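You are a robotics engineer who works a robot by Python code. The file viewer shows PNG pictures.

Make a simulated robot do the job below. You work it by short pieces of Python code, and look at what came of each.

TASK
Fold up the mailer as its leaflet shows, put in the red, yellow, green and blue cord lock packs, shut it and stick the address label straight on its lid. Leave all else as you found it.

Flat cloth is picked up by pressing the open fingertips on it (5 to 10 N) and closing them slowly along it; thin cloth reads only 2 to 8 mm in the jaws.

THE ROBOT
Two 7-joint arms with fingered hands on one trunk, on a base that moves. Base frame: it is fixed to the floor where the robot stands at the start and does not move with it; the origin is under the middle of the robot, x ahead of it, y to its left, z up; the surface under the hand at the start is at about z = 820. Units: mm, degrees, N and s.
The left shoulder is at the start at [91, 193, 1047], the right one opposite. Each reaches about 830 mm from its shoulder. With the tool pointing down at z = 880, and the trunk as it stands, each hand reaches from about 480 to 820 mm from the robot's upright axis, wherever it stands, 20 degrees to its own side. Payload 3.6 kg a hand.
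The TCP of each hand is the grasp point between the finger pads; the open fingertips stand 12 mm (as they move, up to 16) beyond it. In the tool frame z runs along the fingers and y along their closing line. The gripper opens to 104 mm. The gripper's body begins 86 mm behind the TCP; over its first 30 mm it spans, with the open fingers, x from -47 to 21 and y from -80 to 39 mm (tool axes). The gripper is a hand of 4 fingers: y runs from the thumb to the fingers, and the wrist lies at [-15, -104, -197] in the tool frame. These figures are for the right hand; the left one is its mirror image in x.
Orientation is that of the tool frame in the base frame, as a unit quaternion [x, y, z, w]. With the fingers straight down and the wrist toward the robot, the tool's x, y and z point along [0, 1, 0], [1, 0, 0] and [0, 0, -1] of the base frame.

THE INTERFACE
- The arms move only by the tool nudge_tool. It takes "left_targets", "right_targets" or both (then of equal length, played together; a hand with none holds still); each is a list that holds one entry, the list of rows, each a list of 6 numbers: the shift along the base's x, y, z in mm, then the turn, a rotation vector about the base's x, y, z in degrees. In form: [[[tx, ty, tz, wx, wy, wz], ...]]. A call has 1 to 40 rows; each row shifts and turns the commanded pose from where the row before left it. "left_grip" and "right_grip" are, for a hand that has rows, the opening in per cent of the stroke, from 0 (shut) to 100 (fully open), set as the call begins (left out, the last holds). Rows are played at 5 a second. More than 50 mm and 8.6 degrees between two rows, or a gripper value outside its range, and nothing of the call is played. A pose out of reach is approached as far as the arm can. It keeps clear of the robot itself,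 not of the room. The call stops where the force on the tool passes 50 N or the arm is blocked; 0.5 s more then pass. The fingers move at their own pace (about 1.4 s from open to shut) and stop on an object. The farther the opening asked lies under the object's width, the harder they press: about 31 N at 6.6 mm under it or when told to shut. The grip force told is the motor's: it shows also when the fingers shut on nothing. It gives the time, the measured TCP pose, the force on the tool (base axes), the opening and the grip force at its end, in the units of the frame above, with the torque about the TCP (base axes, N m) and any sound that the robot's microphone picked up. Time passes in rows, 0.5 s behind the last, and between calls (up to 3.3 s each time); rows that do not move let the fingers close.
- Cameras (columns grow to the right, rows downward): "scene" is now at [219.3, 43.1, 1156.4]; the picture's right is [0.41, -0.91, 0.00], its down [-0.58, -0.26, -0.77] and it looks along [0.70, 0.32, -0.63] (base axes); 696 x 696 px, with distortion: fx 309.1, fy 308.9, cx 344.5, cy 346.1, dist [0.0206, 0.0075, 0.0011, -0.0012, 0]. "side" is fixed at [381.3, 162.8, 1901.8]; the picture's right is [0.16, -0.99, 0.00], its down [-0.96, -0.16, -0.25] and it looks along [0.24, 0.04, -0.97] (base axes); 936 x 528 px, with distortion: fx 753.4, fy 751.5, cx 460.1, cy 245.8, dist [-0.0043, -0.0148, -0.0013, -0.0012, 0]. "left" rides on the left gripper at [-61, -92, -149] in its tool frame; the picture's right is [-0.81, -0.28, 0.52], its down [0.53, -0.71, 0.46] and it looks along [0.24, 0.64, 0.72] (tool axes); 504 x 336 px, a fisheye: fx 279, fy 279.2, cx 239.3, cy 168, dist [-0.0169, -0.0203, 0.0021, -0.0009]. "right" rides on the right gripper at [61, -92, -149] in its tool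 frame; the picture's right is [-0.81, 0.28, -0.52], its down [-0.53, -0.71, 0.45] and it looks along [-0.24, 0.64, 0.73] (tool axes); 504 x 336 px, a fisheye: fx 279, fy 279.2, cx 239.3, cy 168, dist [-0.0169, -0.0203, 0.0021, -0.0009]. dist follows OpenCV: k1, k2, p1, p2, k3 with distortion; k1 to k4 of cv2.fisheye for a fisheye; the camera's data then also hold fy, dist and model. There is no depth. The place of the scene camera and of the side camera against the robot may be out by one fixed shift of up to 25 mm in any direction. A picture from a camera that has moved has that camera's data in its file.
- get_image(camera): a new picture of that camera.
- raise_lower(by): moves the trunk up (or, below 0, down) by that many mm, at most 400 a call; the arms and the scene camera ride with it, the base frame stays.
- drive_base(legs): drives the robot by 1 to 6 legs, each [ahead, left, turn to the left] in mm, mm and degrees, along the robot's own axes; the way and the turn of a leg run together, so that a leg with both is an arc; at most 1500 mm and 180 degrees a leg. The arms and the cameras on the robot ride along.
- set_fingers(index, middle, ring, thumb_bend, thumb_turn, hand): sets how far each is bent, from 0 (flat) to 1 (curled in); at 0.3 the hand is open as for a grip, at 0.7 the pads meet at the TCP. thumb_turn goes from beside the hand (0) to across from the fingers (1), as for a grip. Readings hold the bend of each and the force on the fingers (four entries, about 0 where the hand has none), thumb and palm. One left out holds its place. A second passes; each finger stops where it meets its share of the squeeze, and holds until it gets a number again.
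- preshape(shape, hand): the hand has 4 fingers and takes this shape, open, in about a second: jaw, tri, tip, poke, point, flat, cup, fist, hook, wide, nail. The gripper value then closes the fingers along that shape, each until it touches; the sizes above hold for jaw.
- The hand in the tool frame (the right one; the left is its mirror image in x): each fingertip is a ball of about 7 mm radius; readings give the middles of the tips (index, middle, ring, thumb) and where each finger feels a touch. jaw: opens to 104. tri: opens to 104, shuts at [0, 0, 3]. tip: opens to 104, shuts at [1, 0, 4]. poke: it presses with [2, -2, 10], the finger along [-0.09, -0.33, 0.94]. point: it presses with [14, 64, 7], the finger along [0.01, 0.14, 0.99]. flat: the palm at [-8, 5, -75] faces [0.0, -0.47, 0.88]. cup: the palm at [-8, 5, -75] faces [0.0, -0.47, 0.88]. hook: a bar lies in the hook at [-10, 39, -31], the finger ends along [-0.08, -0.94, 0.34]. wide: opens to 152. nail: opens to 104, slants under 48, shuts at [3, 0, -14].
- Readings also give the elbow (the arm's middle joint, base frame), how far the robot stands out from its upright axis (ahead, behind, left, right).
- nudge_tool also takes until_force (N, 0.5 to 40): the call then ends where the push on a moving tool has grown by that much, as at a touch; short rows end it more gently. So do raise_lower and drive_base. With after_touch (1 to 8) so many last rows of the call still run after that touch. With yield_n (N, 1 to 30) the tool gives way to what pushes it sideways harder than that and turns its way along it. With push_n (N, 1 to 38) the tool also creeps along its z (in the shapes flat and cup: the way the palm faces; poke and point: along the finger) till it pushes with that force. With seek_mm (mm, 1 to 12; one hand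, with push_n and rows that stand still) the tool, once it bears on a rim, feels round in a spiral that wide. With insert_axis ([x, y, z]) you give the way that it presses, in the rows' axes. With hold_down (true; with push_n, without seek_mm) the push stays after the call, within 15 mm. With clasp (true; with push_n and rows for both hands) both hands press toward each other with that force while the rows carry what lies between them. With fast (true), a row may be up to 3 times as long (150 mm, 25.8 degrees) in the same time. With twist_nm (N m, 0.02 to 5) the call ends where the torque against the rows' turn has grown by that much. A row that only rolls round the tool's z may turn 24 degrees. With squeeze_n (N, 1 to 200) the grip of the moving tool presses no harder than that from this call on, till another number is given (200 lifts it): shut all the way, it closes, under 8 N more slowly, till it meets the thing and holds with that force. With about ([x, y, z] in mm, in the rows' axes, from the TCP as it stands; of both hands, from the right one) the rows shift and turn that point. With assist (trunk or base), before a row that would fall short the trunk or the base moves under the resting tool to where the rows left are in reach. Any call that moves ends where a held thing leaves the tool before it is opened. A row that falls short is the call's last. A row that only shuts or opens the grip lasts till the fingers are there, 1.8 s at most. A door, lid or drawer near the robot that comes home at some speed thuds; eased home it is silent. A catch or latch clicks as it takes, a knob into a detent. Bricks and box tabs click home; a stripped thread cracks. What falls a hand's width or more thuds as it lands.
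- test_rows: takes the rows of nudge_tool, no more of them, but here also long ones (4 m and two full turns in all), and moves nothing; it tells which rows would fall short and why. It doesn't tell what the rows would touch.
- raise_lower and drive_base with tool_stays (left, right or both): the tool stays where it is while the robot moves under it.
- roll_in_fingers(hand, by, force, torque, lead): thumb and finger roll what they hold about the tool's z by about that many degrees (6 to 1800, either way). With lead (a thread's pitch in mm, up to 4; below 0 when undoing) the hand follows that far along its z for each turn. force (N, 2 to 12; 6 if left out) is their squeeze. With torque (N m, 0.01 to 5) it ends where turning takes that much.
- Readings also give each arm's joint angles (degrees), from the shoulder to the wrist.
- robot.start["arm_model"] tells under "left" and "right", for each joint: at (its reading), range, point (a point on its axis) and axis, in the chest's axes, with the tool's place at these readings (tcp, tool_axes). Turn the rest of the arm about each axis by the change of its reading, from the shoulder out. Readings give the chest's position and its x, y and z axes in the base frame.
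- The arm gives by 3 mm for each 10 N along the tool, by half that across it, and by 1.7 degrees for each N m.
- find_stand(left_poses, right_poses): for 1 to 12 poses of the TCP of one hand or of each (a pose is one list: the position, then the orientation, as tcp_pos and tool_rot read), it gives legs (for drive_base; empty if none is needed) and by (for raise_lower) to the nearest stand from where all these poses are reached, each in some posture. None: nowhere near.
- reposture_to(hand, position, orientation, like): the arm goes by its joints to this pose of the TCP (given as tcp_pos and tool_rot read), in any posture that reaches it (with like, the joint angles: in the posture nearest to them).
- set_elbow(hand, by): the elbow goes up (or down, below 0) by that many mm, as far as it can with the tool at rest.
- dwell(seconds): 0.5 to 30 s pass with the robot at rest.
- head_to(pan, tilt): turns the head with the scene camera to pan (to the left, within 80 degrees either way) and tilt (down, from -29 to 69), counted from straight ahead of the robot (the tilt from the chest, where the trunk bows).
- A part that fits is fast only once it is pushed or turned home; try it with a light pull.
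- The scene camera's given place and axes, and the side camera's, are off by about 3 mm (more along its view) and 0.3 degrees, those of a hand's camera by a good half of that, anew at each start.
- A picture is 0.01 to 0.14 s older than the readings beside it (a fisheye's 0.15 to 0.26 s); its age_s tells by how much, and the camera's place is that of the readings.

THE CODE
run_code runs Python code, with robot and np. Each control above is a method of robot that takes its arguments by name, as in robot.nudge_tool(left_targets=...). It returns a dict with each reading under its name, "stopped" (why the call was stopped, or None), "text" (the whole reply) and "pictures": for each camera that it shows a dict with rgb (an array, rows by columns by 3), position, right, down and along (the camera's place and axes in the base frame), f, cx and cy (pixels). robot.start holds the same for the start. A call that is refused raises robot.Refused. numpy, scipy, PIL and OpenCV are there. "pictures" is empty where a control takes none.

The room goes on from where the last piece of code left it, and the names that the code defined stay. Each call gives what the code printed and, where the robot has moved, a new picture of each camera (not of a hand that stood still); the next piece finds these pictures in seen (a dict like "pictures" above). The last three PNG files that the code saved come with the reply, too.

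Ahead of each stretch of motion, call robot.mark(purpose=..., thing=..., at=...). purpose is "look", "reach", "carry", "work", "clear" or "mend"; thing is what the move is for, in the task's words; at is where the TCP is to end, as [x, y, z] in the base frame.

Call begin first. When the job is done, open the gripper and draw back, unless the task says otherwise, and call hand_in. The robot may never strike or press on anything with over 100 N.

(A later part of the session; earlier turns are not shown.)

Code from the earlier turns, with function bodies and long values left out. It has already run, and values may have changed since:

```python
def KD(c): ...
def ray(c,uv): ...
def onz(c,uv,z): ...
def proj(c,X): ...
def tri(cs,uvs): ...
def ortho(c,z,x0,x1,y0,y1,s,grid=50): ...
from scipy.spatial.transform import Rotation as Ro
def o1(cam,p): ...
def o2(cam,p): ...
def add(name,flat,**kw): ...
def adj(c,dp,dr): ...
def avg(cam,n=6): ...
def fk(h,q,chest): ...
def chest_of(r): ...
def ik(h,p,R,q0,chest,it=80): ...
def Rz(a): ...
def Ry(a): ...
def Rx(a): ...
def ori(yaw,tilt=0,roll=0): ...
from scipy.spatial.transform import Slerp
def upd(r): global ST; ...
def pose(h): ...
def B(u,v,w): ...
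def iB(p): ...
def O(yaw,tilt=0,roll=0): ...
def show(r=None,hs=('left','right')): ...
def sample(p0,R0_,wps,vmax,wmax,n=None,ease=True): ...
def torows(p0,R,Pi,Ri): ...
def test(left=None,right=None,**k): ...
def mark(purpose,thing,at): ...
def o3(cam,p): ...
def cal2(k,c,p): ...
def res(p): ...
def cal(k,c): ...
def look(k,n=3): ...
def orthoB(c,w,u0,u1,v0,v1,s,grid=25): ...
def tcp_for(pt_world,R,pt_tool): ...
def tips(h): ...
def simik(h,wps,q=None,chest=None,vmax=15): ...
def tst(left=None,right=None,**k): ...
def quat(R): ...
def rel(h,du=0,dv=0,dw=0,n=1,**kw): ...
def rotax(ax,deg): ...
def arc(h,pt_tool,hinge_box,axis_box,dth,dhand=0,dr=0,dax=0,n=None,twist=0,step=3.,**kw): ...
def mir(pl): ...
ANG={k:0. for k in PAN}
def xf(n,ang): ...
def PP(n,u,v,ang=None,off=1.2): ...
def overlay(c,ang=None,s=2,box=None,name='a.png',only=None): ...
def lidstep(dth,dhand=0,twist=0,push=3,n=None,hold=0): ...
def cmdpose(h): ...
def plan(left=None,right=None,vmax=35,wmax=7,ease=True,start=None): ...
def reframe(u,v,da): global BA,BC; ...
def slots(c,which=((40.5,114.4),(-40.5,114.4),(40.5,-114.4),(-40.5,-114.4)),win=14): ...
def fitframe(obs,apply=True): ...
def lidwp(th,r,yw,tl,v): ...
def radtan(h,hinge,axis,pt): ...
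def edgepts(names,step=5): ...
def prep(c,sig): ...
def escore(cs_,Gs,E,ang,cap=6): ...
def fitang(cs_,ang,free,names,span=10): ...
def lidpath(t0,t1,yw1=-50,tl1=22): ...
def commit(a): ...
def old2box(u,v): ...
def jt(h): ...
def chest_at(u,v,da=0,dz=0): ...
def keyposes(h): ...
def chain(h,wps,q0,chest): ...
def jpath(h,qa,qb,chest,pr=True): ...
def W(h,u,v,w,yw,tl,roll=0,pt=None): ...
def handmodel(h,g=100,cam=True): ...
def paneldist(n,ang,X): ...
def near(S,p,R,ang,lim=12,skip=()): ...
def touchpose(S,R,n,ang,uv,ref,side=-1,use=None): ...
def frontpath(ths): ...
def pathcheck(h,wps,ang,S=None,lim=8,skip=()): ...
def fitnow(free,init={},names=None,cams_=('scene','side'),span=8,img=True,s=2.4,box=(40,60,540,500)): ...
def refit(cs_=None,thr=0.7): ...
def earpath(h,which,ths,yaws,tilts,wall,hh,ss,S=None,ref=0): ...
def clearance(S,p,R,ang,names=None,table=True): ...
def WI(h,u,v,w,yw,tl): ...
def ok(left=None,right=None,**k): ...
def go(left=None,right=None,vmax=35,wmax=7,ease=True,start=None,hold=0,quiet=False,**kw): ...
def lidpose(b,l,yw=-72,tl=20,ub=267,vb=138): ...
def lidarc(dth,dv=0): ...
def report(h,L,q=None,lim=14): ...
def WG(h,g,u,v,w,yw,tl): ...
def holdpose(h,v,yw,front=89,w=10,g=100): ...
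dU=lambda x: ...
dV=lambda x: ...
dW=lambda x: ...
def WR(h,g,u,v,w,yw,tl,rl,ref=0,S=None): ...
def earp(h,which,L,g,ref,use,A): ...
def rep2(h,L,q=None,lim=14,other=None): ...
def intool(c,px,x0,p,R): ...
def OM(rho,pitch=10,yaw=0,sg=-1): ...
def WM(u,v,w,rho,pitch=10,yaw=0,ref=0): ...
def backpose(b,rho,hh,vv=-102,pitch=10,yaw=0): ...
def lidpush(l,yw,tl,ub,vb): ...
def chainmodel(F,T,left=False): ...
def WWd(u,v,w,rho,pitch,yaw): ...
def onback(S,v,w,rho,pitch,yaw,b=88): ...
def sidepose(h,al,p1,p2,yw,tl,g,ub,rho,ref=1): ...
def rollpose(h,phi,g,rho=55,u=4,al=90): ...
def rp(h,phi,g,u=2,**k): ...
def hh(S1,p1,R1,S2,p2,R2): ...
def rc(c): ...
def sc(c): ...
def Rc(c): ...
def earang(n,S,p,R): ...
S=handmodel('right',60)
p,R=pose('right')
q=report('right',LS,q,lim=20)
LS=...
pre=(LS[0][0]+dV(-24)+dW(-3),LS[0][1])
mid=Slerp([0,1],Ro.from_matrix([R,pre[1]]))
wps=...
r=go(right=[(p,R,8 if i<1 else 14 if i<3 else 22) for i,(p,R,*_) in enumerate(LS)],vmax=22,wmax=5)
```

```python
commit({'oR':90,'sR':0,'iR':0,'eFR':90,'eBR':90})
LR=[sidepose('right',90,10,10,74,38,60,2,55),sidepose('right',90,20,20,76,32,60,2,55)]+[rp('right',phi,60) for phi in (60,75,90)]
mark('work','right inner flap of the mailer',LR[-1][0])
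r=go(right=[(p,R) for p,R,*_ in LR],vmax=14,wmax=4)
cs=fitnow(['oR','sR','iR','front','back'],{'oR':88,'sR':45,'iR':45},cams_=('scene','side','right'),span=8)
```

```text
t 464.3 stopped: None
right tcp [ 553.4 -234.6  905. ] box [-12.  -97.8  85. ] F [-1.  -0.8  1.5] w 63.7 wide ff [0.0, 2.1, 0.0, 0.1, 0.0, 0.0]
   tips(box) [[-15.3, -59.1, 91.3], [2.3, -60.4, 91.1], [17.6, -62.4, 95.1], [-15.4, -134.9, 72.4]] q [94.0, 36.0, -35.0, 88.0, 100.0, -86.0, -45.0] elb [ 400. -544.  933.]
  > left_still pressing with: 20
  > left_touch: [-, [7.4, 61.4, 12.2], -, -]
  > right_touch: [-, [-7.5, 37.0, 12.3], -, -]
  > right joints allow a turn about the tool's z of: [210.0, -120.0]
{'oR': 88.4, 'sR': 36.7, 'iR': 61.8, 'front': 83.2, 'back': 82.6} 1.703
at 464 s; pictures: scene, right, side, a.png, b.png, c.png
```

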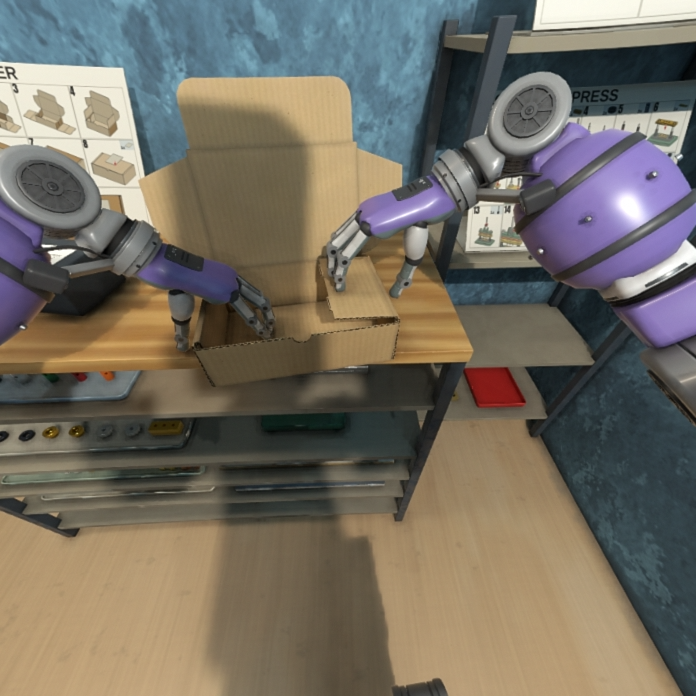

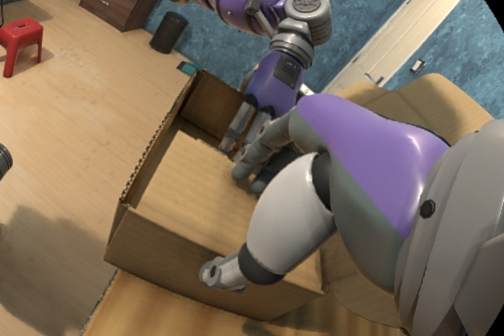

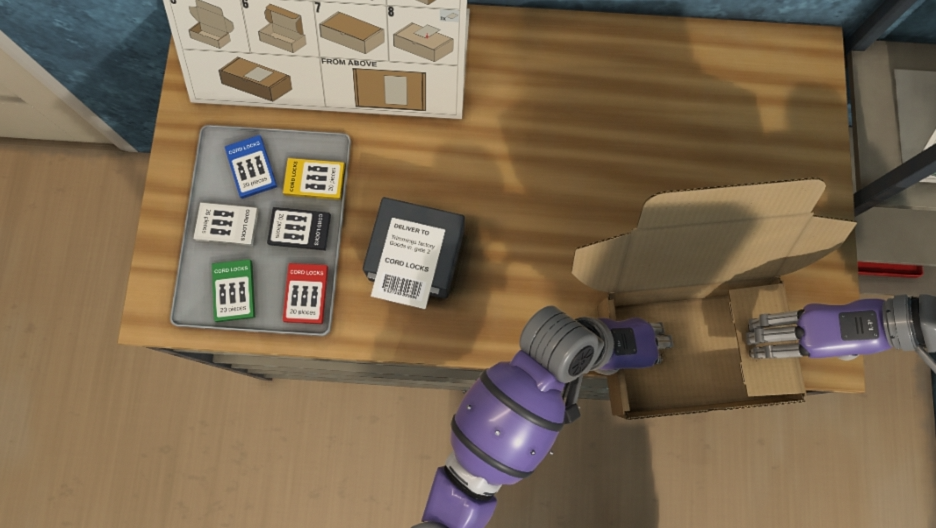

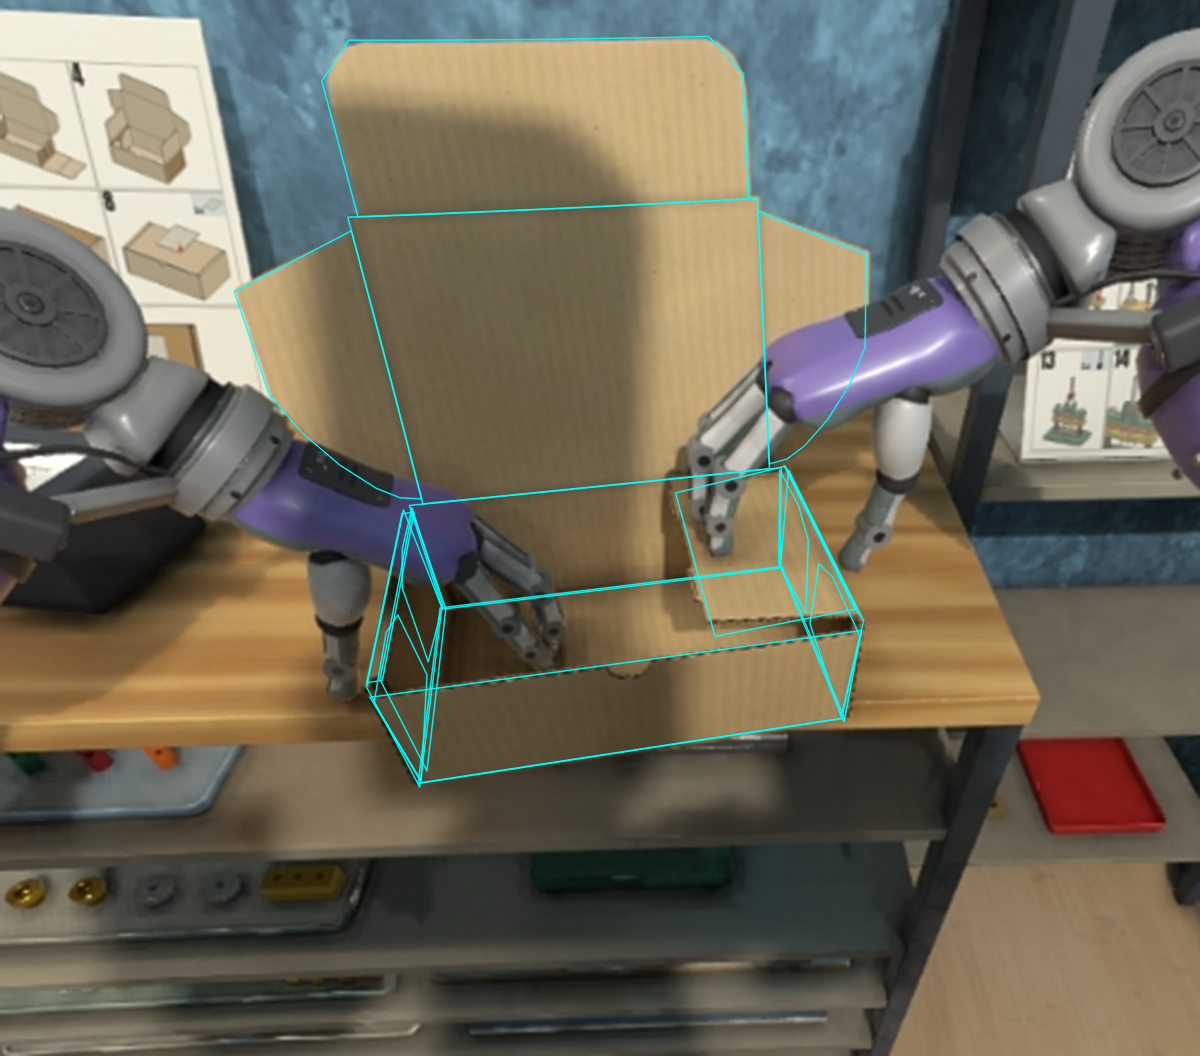

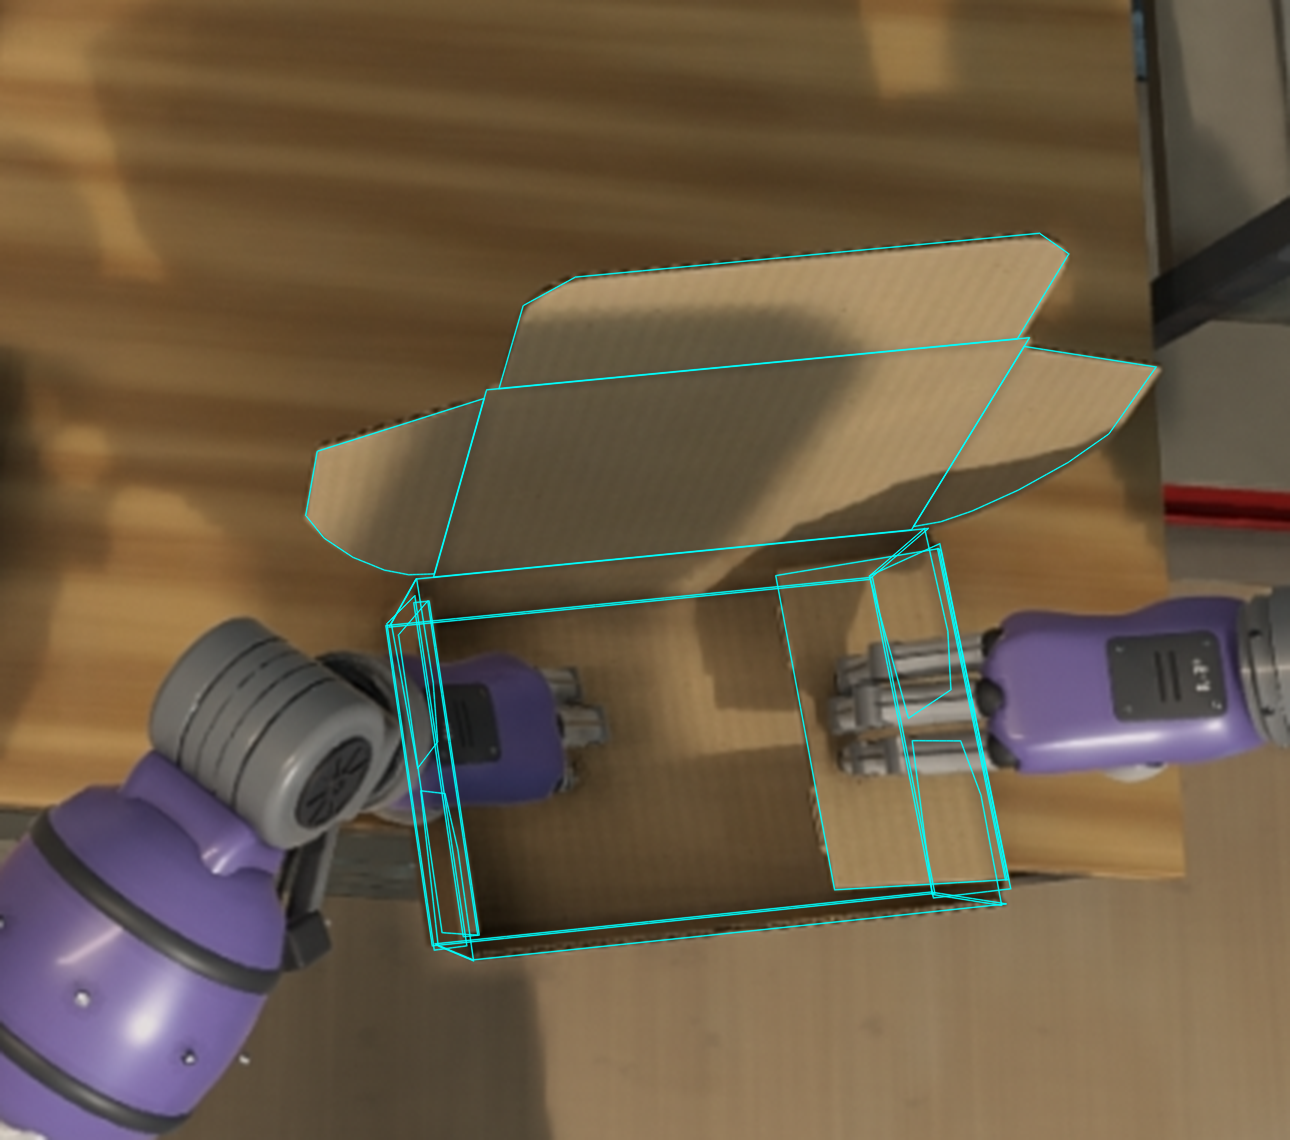

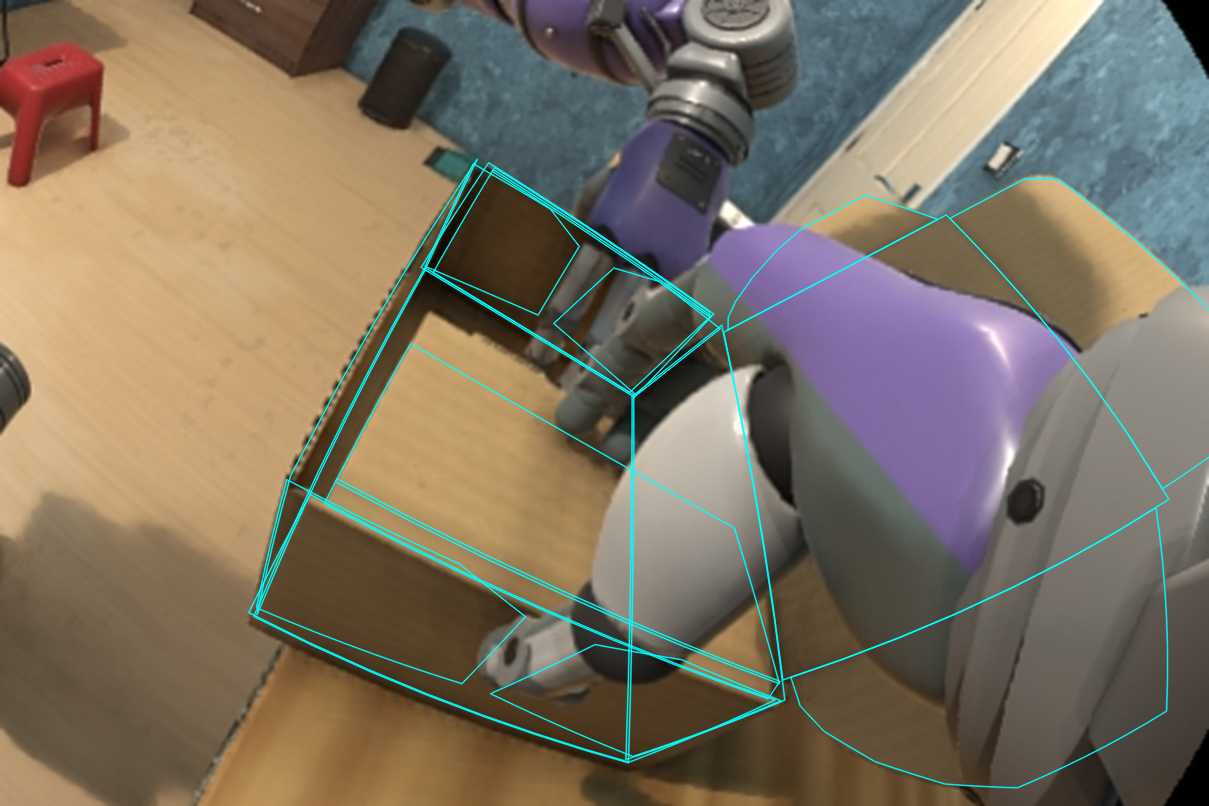

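```python
commit({'oR':90,'sR':90,'iR':90})
mark('work','right inner flap of the mailer',B(-8,-116,30))
for g,phis in [(60,(105,117)),(48,(128,141)),(36,(150,157))]:
    L=[rp('right',phi,g) for phi in phis]
    r=go(right=[(p,R) for p,R,*_ in L],vmax=10,wmax=4,right_grip=round(g*104/152))
    if r['stopped'] or np.linalg.norm(r['right_contact_force'])>6 or max(r['right_finger forces'])>7: break
cs=fitnow(['oR','sR','iR','front','back'],{'oR':88,'sR':75,'iR':78},cams_=('scene','side','right'),span=8)
```

```text
t 465.6 stopped: None
right tcp [ 553.2 -234.7  884.7] box [-12.2 -97.9  64.7] F [-0.5  0.5  2.7] w 64.3 wide ff [0.0, 2.0, 0.0, 0.0, 0.0, 0.1]
   tips(box) [[-16.8, -58.8, 65.5], [0.6, -57.5, 65.9], [16.3, -60.4, 69.4], [-14.5, -136.4, 57.4]] q [97.0, 35.0, -40.0, 87.0, 96.0, -89.0, -45.0] elb [ 402. -534.  941.]
  > left_still pressing with: 20
  > left_touch: [-, [8.2, 62.1, 11.7], -, -]
  > right_touch: [-, [-14.8, 38.6, 12.0], -, -]
  > right joints allow a turn about the tool's z of: [210.0, -120.0]
t 466.9 stopped: None
right tcp [ 555.3 -240.8  865.9] box [ -11.8 -104.3   45.9] F [-1.4  0.4  1.9] w 50.1 wide ff [0.5, 1.6, 0.0, 0.0, 0.0, 0.0]
   tips(box) [[-16.0, -71.7, 43.5], [0.9, -71.9, 42.5], [16.9, -73.6, 47.5], [-13.3, -137.3, 41.3]] q [97.0, 34.0, -42.0, 87.0, 93.0, -90.0, -45.0] elb [ 405. -535.  942.]
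  > left_still pressing with: 20
  > left_touch: [-, [8.4, 62.4, 11.2], -, -]
  > right_touch: [[6.0, 27.7, 7.5], [-12.5, 30.9, 9.9], -, -]
  > right joints allow a turn about the tool's z of: [210.0, -120.0]
t 467.8 stopped: None
right tcp [ 560.  -243.9  855.5] box [  -8.  -108.5   35.5] F [0.8 2.9 0.5] w 41.1 wide ff [1.3, 0.5, 0.6, 0.0, 0.0, 0.1]
   tips(box) [[-12.5, -79.3, 31.9], [4.8, -77.5, 32.2], [20.3, -82.2, 36.4], [-10.0, -131.5, 33.5]] q [97.0, 35.0, -43.0, 86.0, 91.0, -90.0, -46.0] elb [ 404. -530.  939.]
  > left_still pressing with: 20
  > left_touch: [-, [7.6, 62.4, 11.1], -, -]
  > right_touch: [[6.2, 23.8, 6.8], [-11.3, 25.3, 6.7], [-26.4, 24.7, 2.2], -]
  > right joints allow a turn about the tool's z of: [210.0, -120.0]
{'oR': 88.0, 'sR': 32.0, 'iR': 117.6, 'front': 85.0, 'back': 83.8} 1.603
at 468 s; pictures: scene, right, side, a.png, b.png, c.png
```

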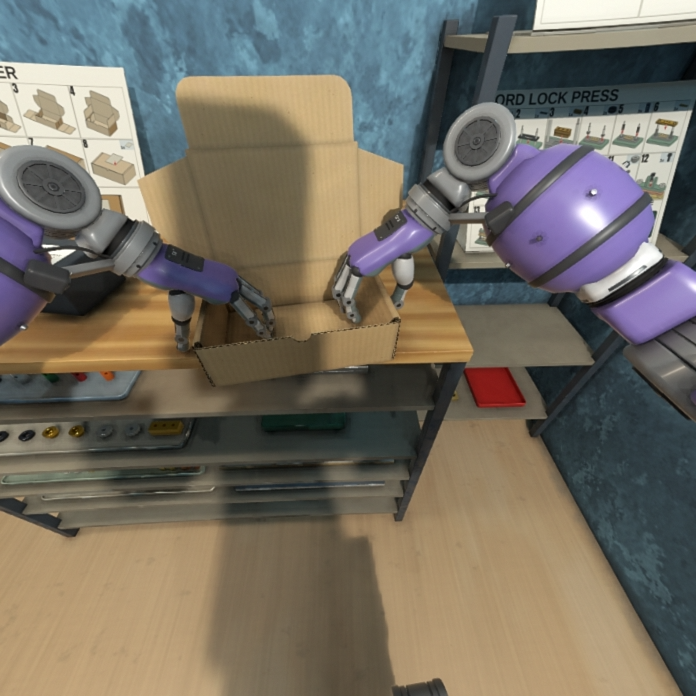

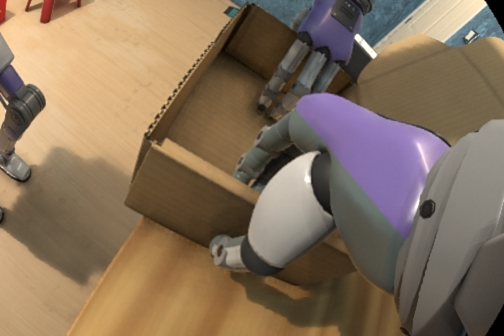

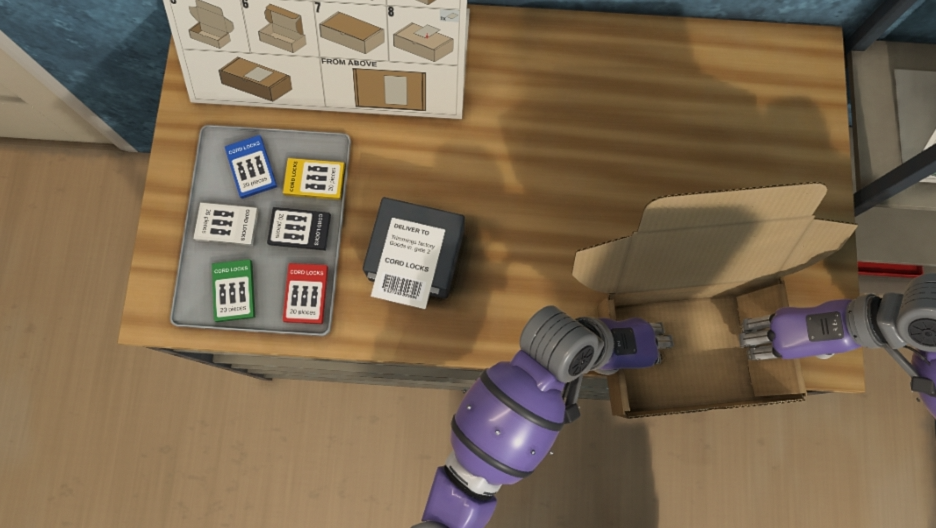

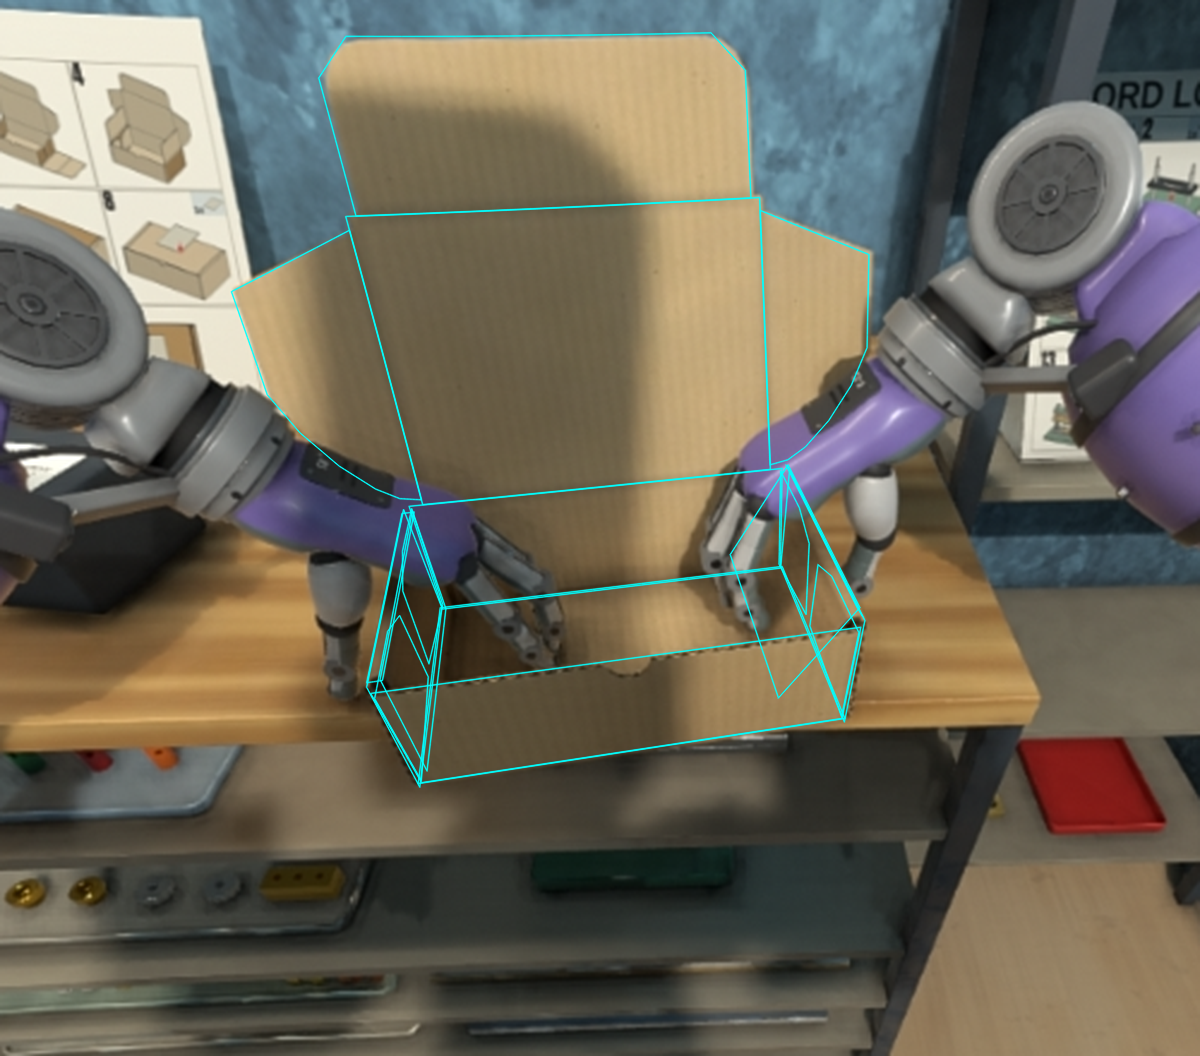

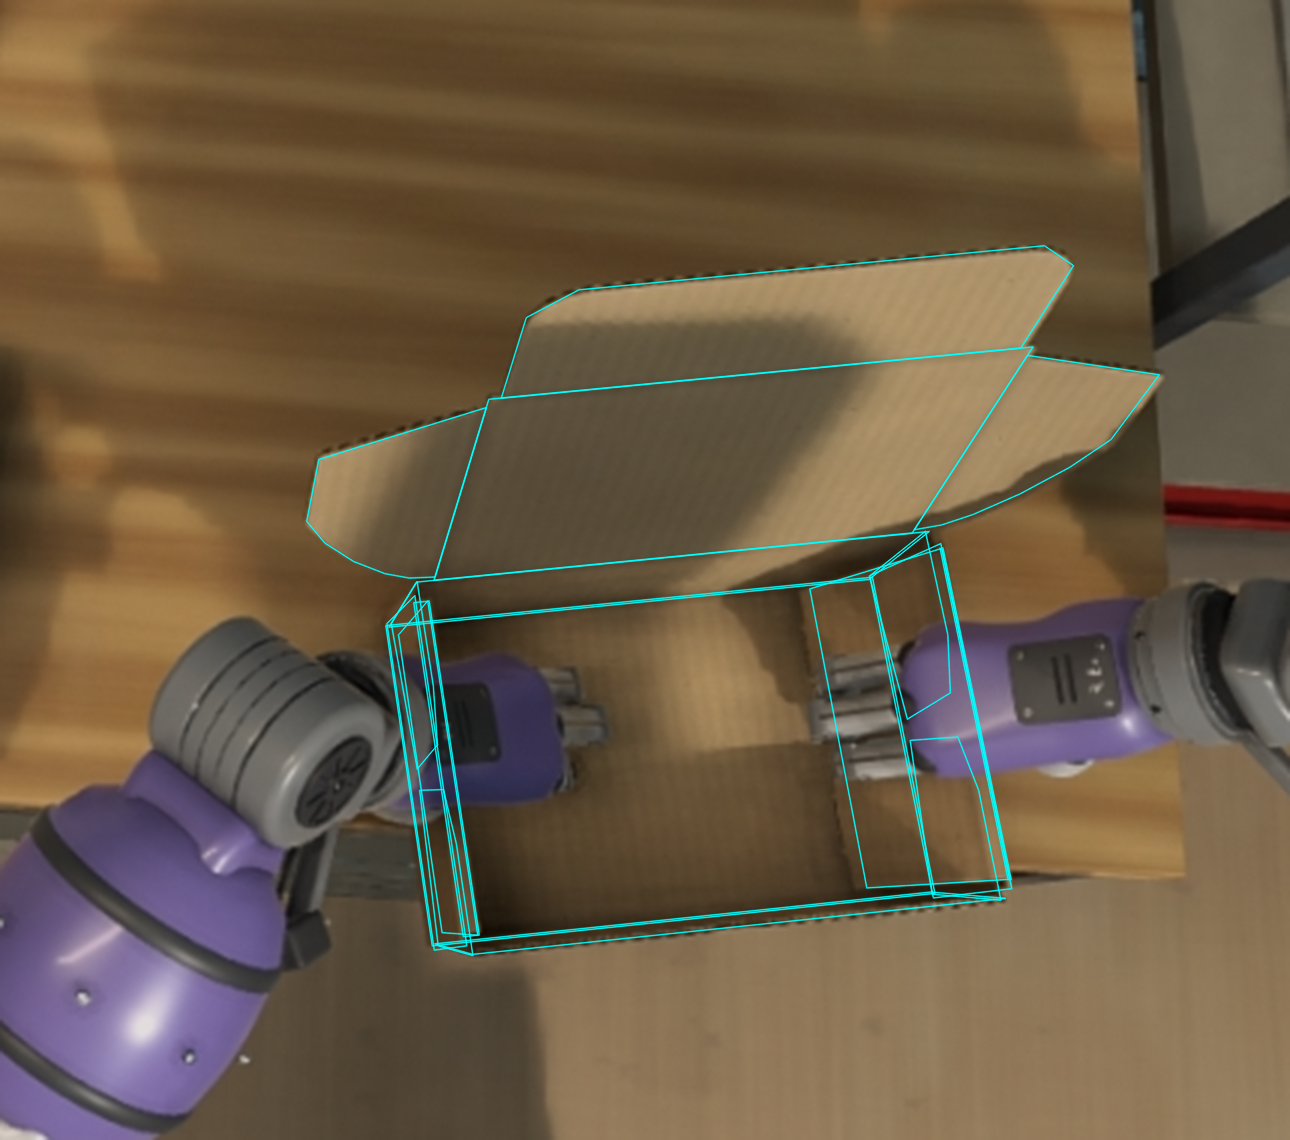

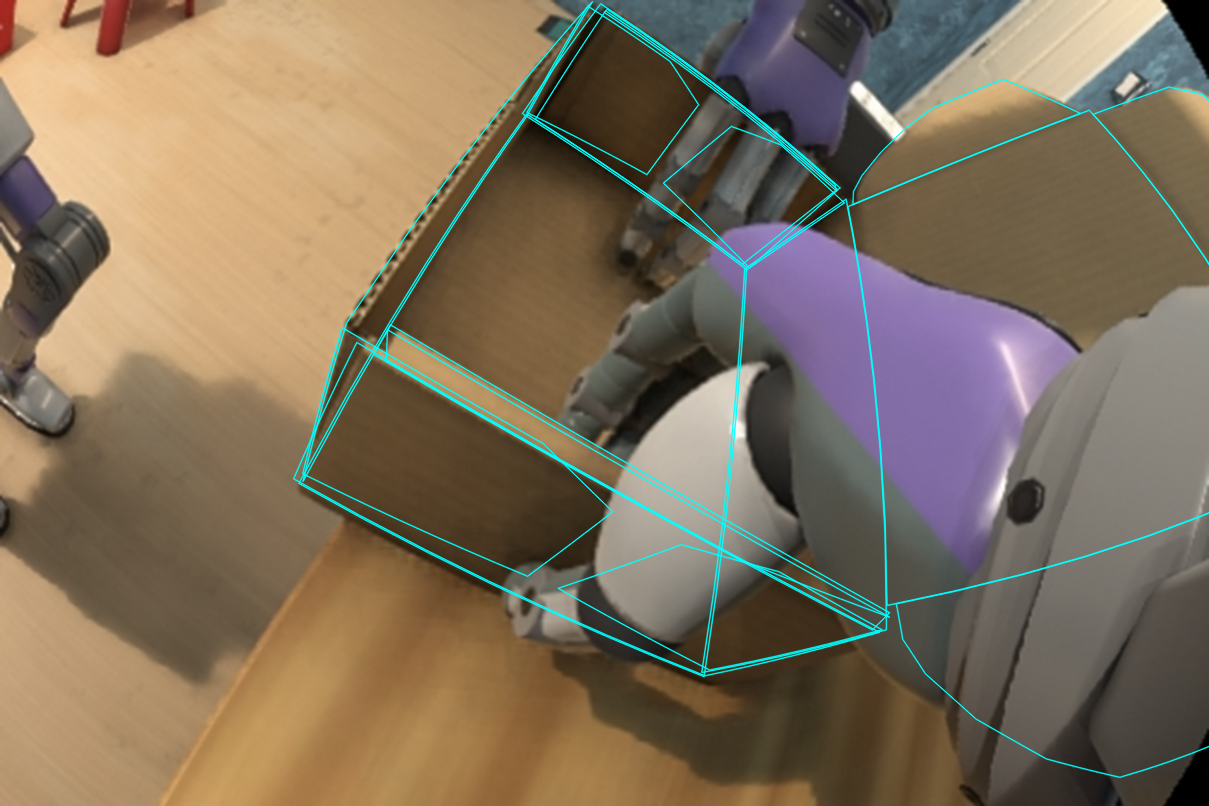

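```python
commit({'oR':90,'sR':90,'iR':90})
R1=O(88,0)
mark('work','right inner flap of the mailer',B(-7,-116,24))
r=go(right=[(B(-7,-113,33),R1),(B(-7,-116,31),R1)],vmax=3,wmax=3,right_grip=0,squeeze_n=20,hold=5)
cs=fitnow(['oR','front','back'],cams_=('scene','side','right'),span=4)
```

```text
t 470.4 stopped: None
right tcp [ 562.2 -252.9  850.2] box [  -8.2 -117.8   30.2] F [-0.1 -3.5 -1. ] w 26.3 wide ff [7.1, 2.6, 1.2, 0.0, 15.1, 0.1]
   tips(box) [[-14.1, -94.8, 27.0], [3.6, -94.4, 27.3], [19.7, -94.5, 30.0], [-8.1, -126.9, 27.9]] q [97.0, 35.0, -44.0, 85.0, 91.0, -91.0, -48.0] elb [ 403. -533.  938.]
  > left_mean force: [-2.24, 2.69, 19.85]
  > left_still pressing with: 20
  > left_touch: [-, [7.9, 61.2, 11.5], -, -]
  > right_mean force: [0.52, -0.99, 0.94]
  > right_touch: [[6.1, 19.0, 5.2], [-10.8, 19.6, 4.1], [-26.8, 19.1, 0.9], [-0.2, -4.9, 0.9]]
  > right joints allow a turn about the tool's z of: [210.0, -120.0]
{'oR': 87.8, 'front': 84.6, 'back': 83.4} 1.584
at 471 s; pictures: scene, right, side, a.png, b.png, c.png
```

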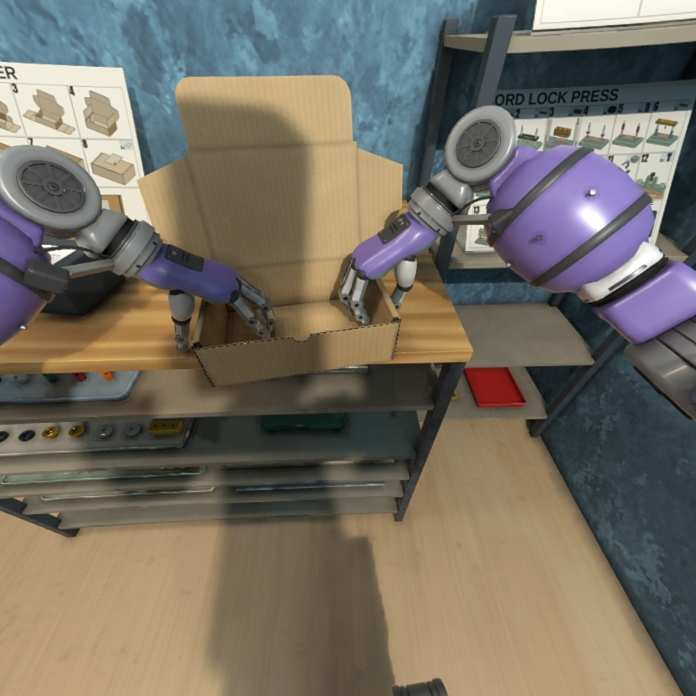

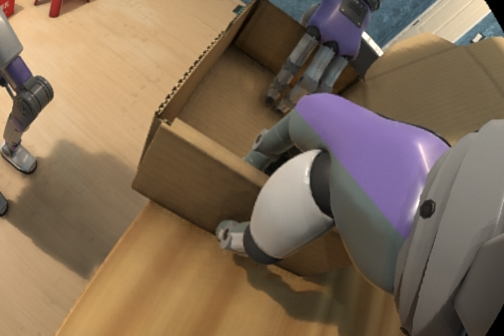

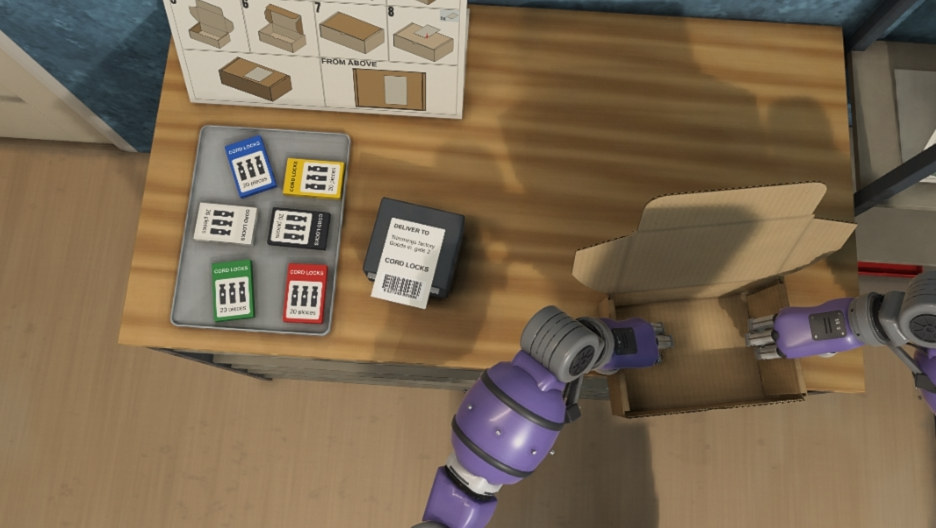

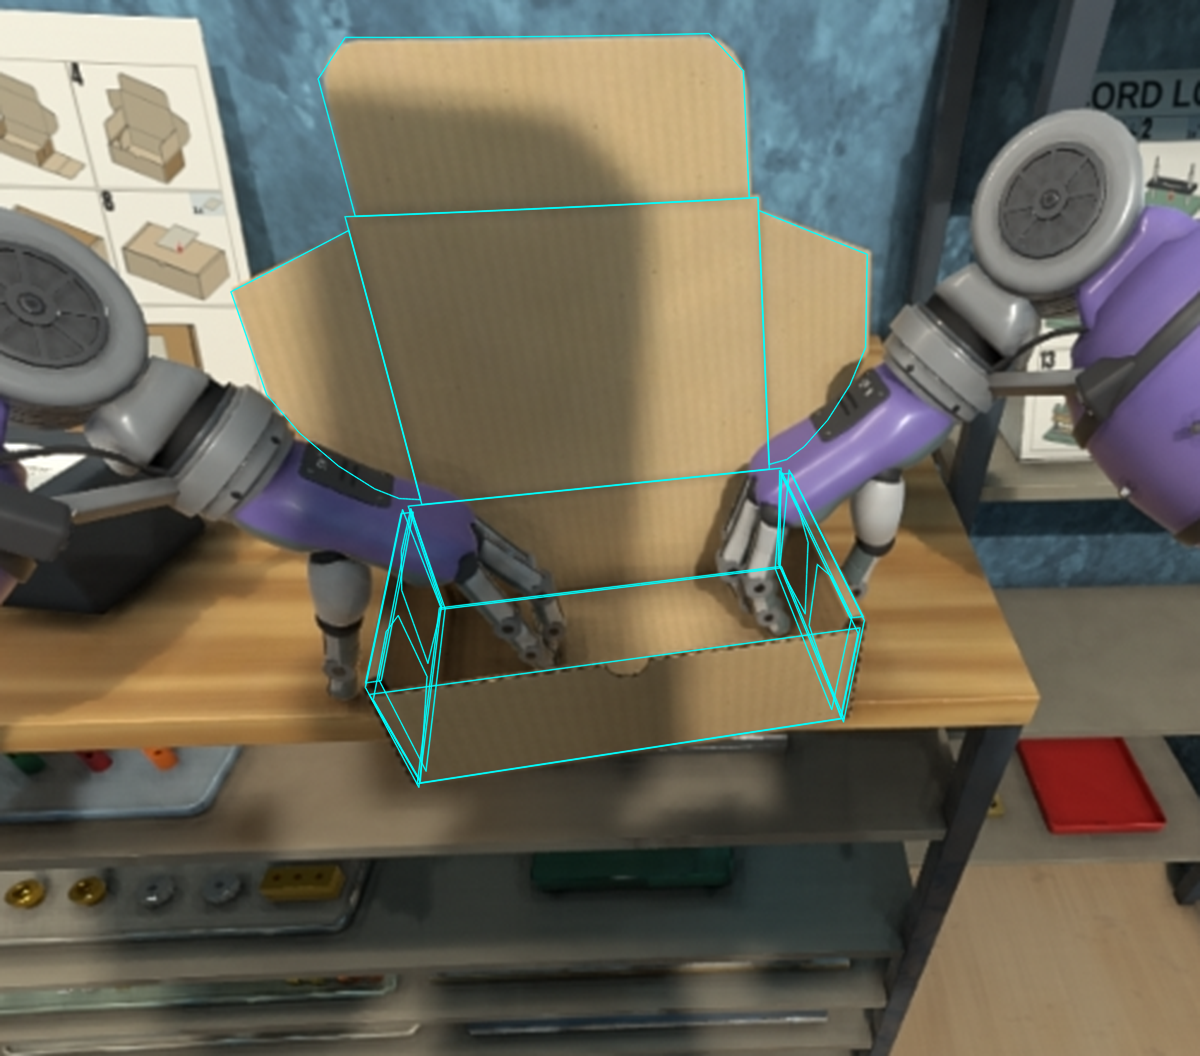

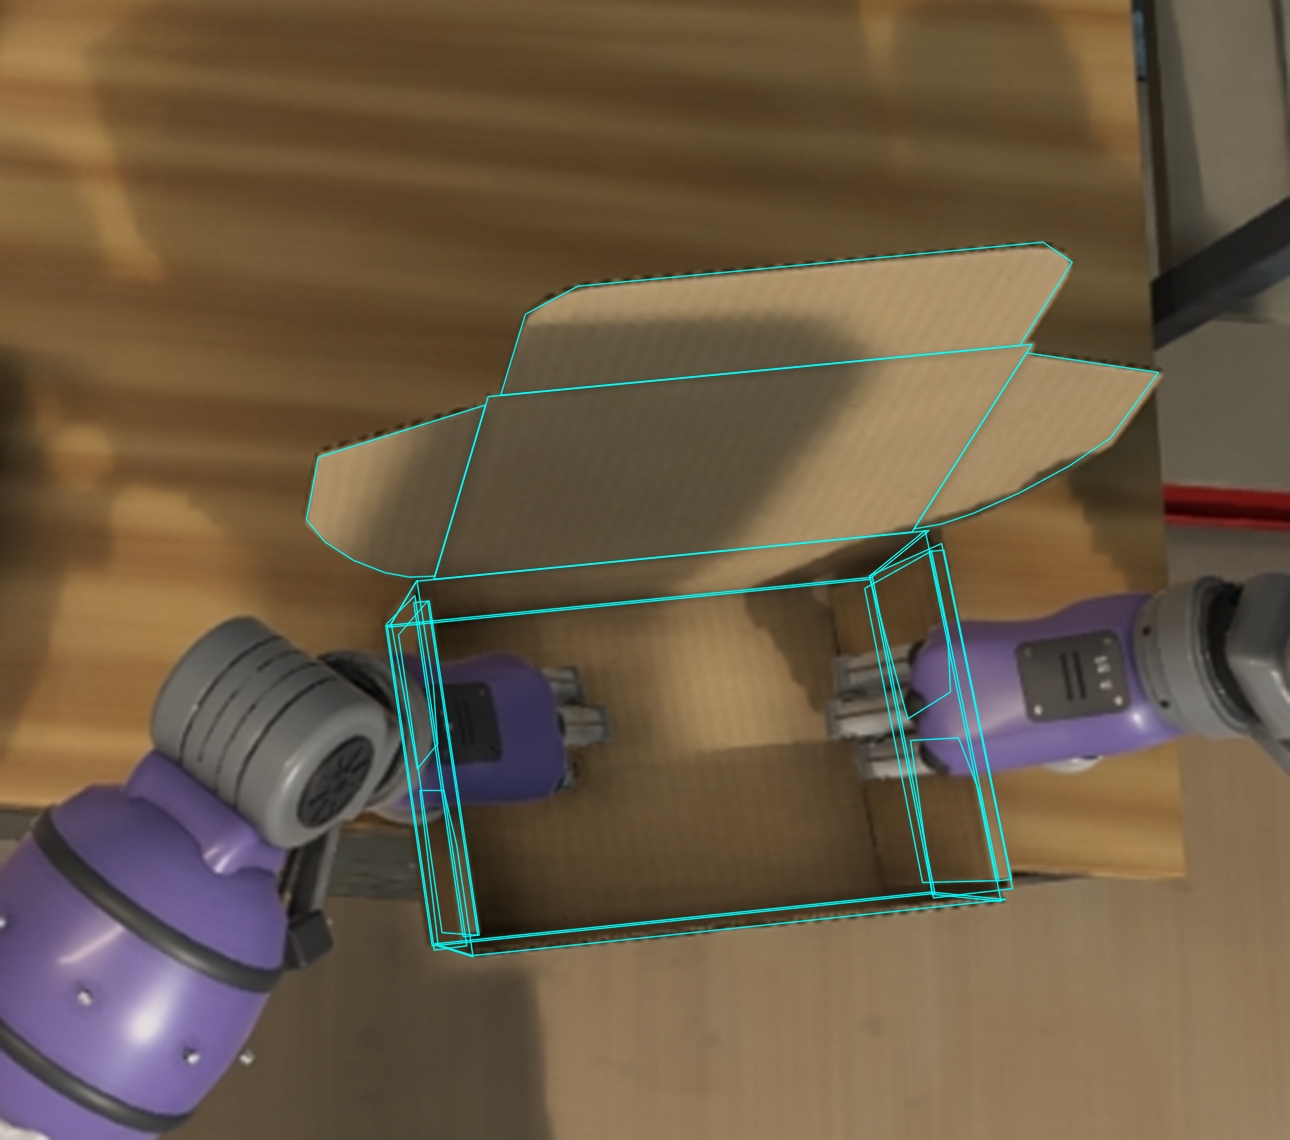

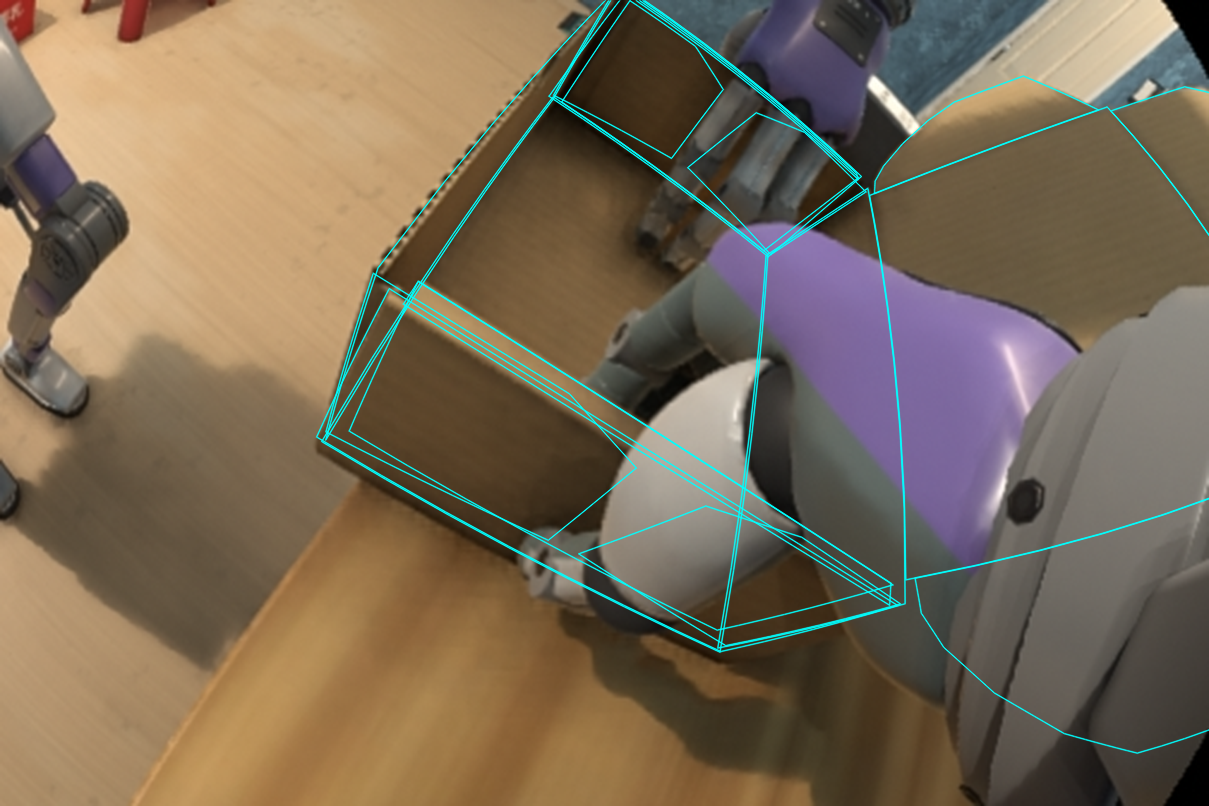

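```python
mark('work','right inner flap of the mailer',B(-7,-117,30))
r=upd(robot.nudge_tool(right_targets=[[[0]*6]*5],right_grip=0,squeeze_n=200)); show(r,['right'])
```

```text
t 472.2 stopped: None
right tcp [ 562.5 -255.3  849.2] box [  -8.5 -120.2   29.2] F [ -0.6 -11.9   0.1] w 16.6 wide ff [9.4, 2.2, 1.6, 0.0, 23.9, 0.0]
   tips(box) [[-14.7, -106.3, 27.8], [3.2, -105.0, 27.6], [18.5, -105.4, 29.3], [-10.7, -124.2, 29.8]] q [97.0, 35.0, -44.0, 85.0, 91.0, -91.0, -48.0] elb [ 404. -532.  941.]
  > left_mean force: [-1.95, 3.67, 20.82]
  > left_still pressing with: 20
  > left_touch: [-, [8.2, 60.2, 12.2], -, -]
  > right_mean force: [1.63, -9.08, 0.06]
  > right_touch: [[5.9, 9.5, 1.5], [-10.1, 10.6, 0.6], [-27.8, 10.7, -0.7], [2.2, 0.9, -0.3]]
  > right joints allow a turn about the tool's z of: [210.0, -120.0]
at 472 s; pictures: scene, right, side
```

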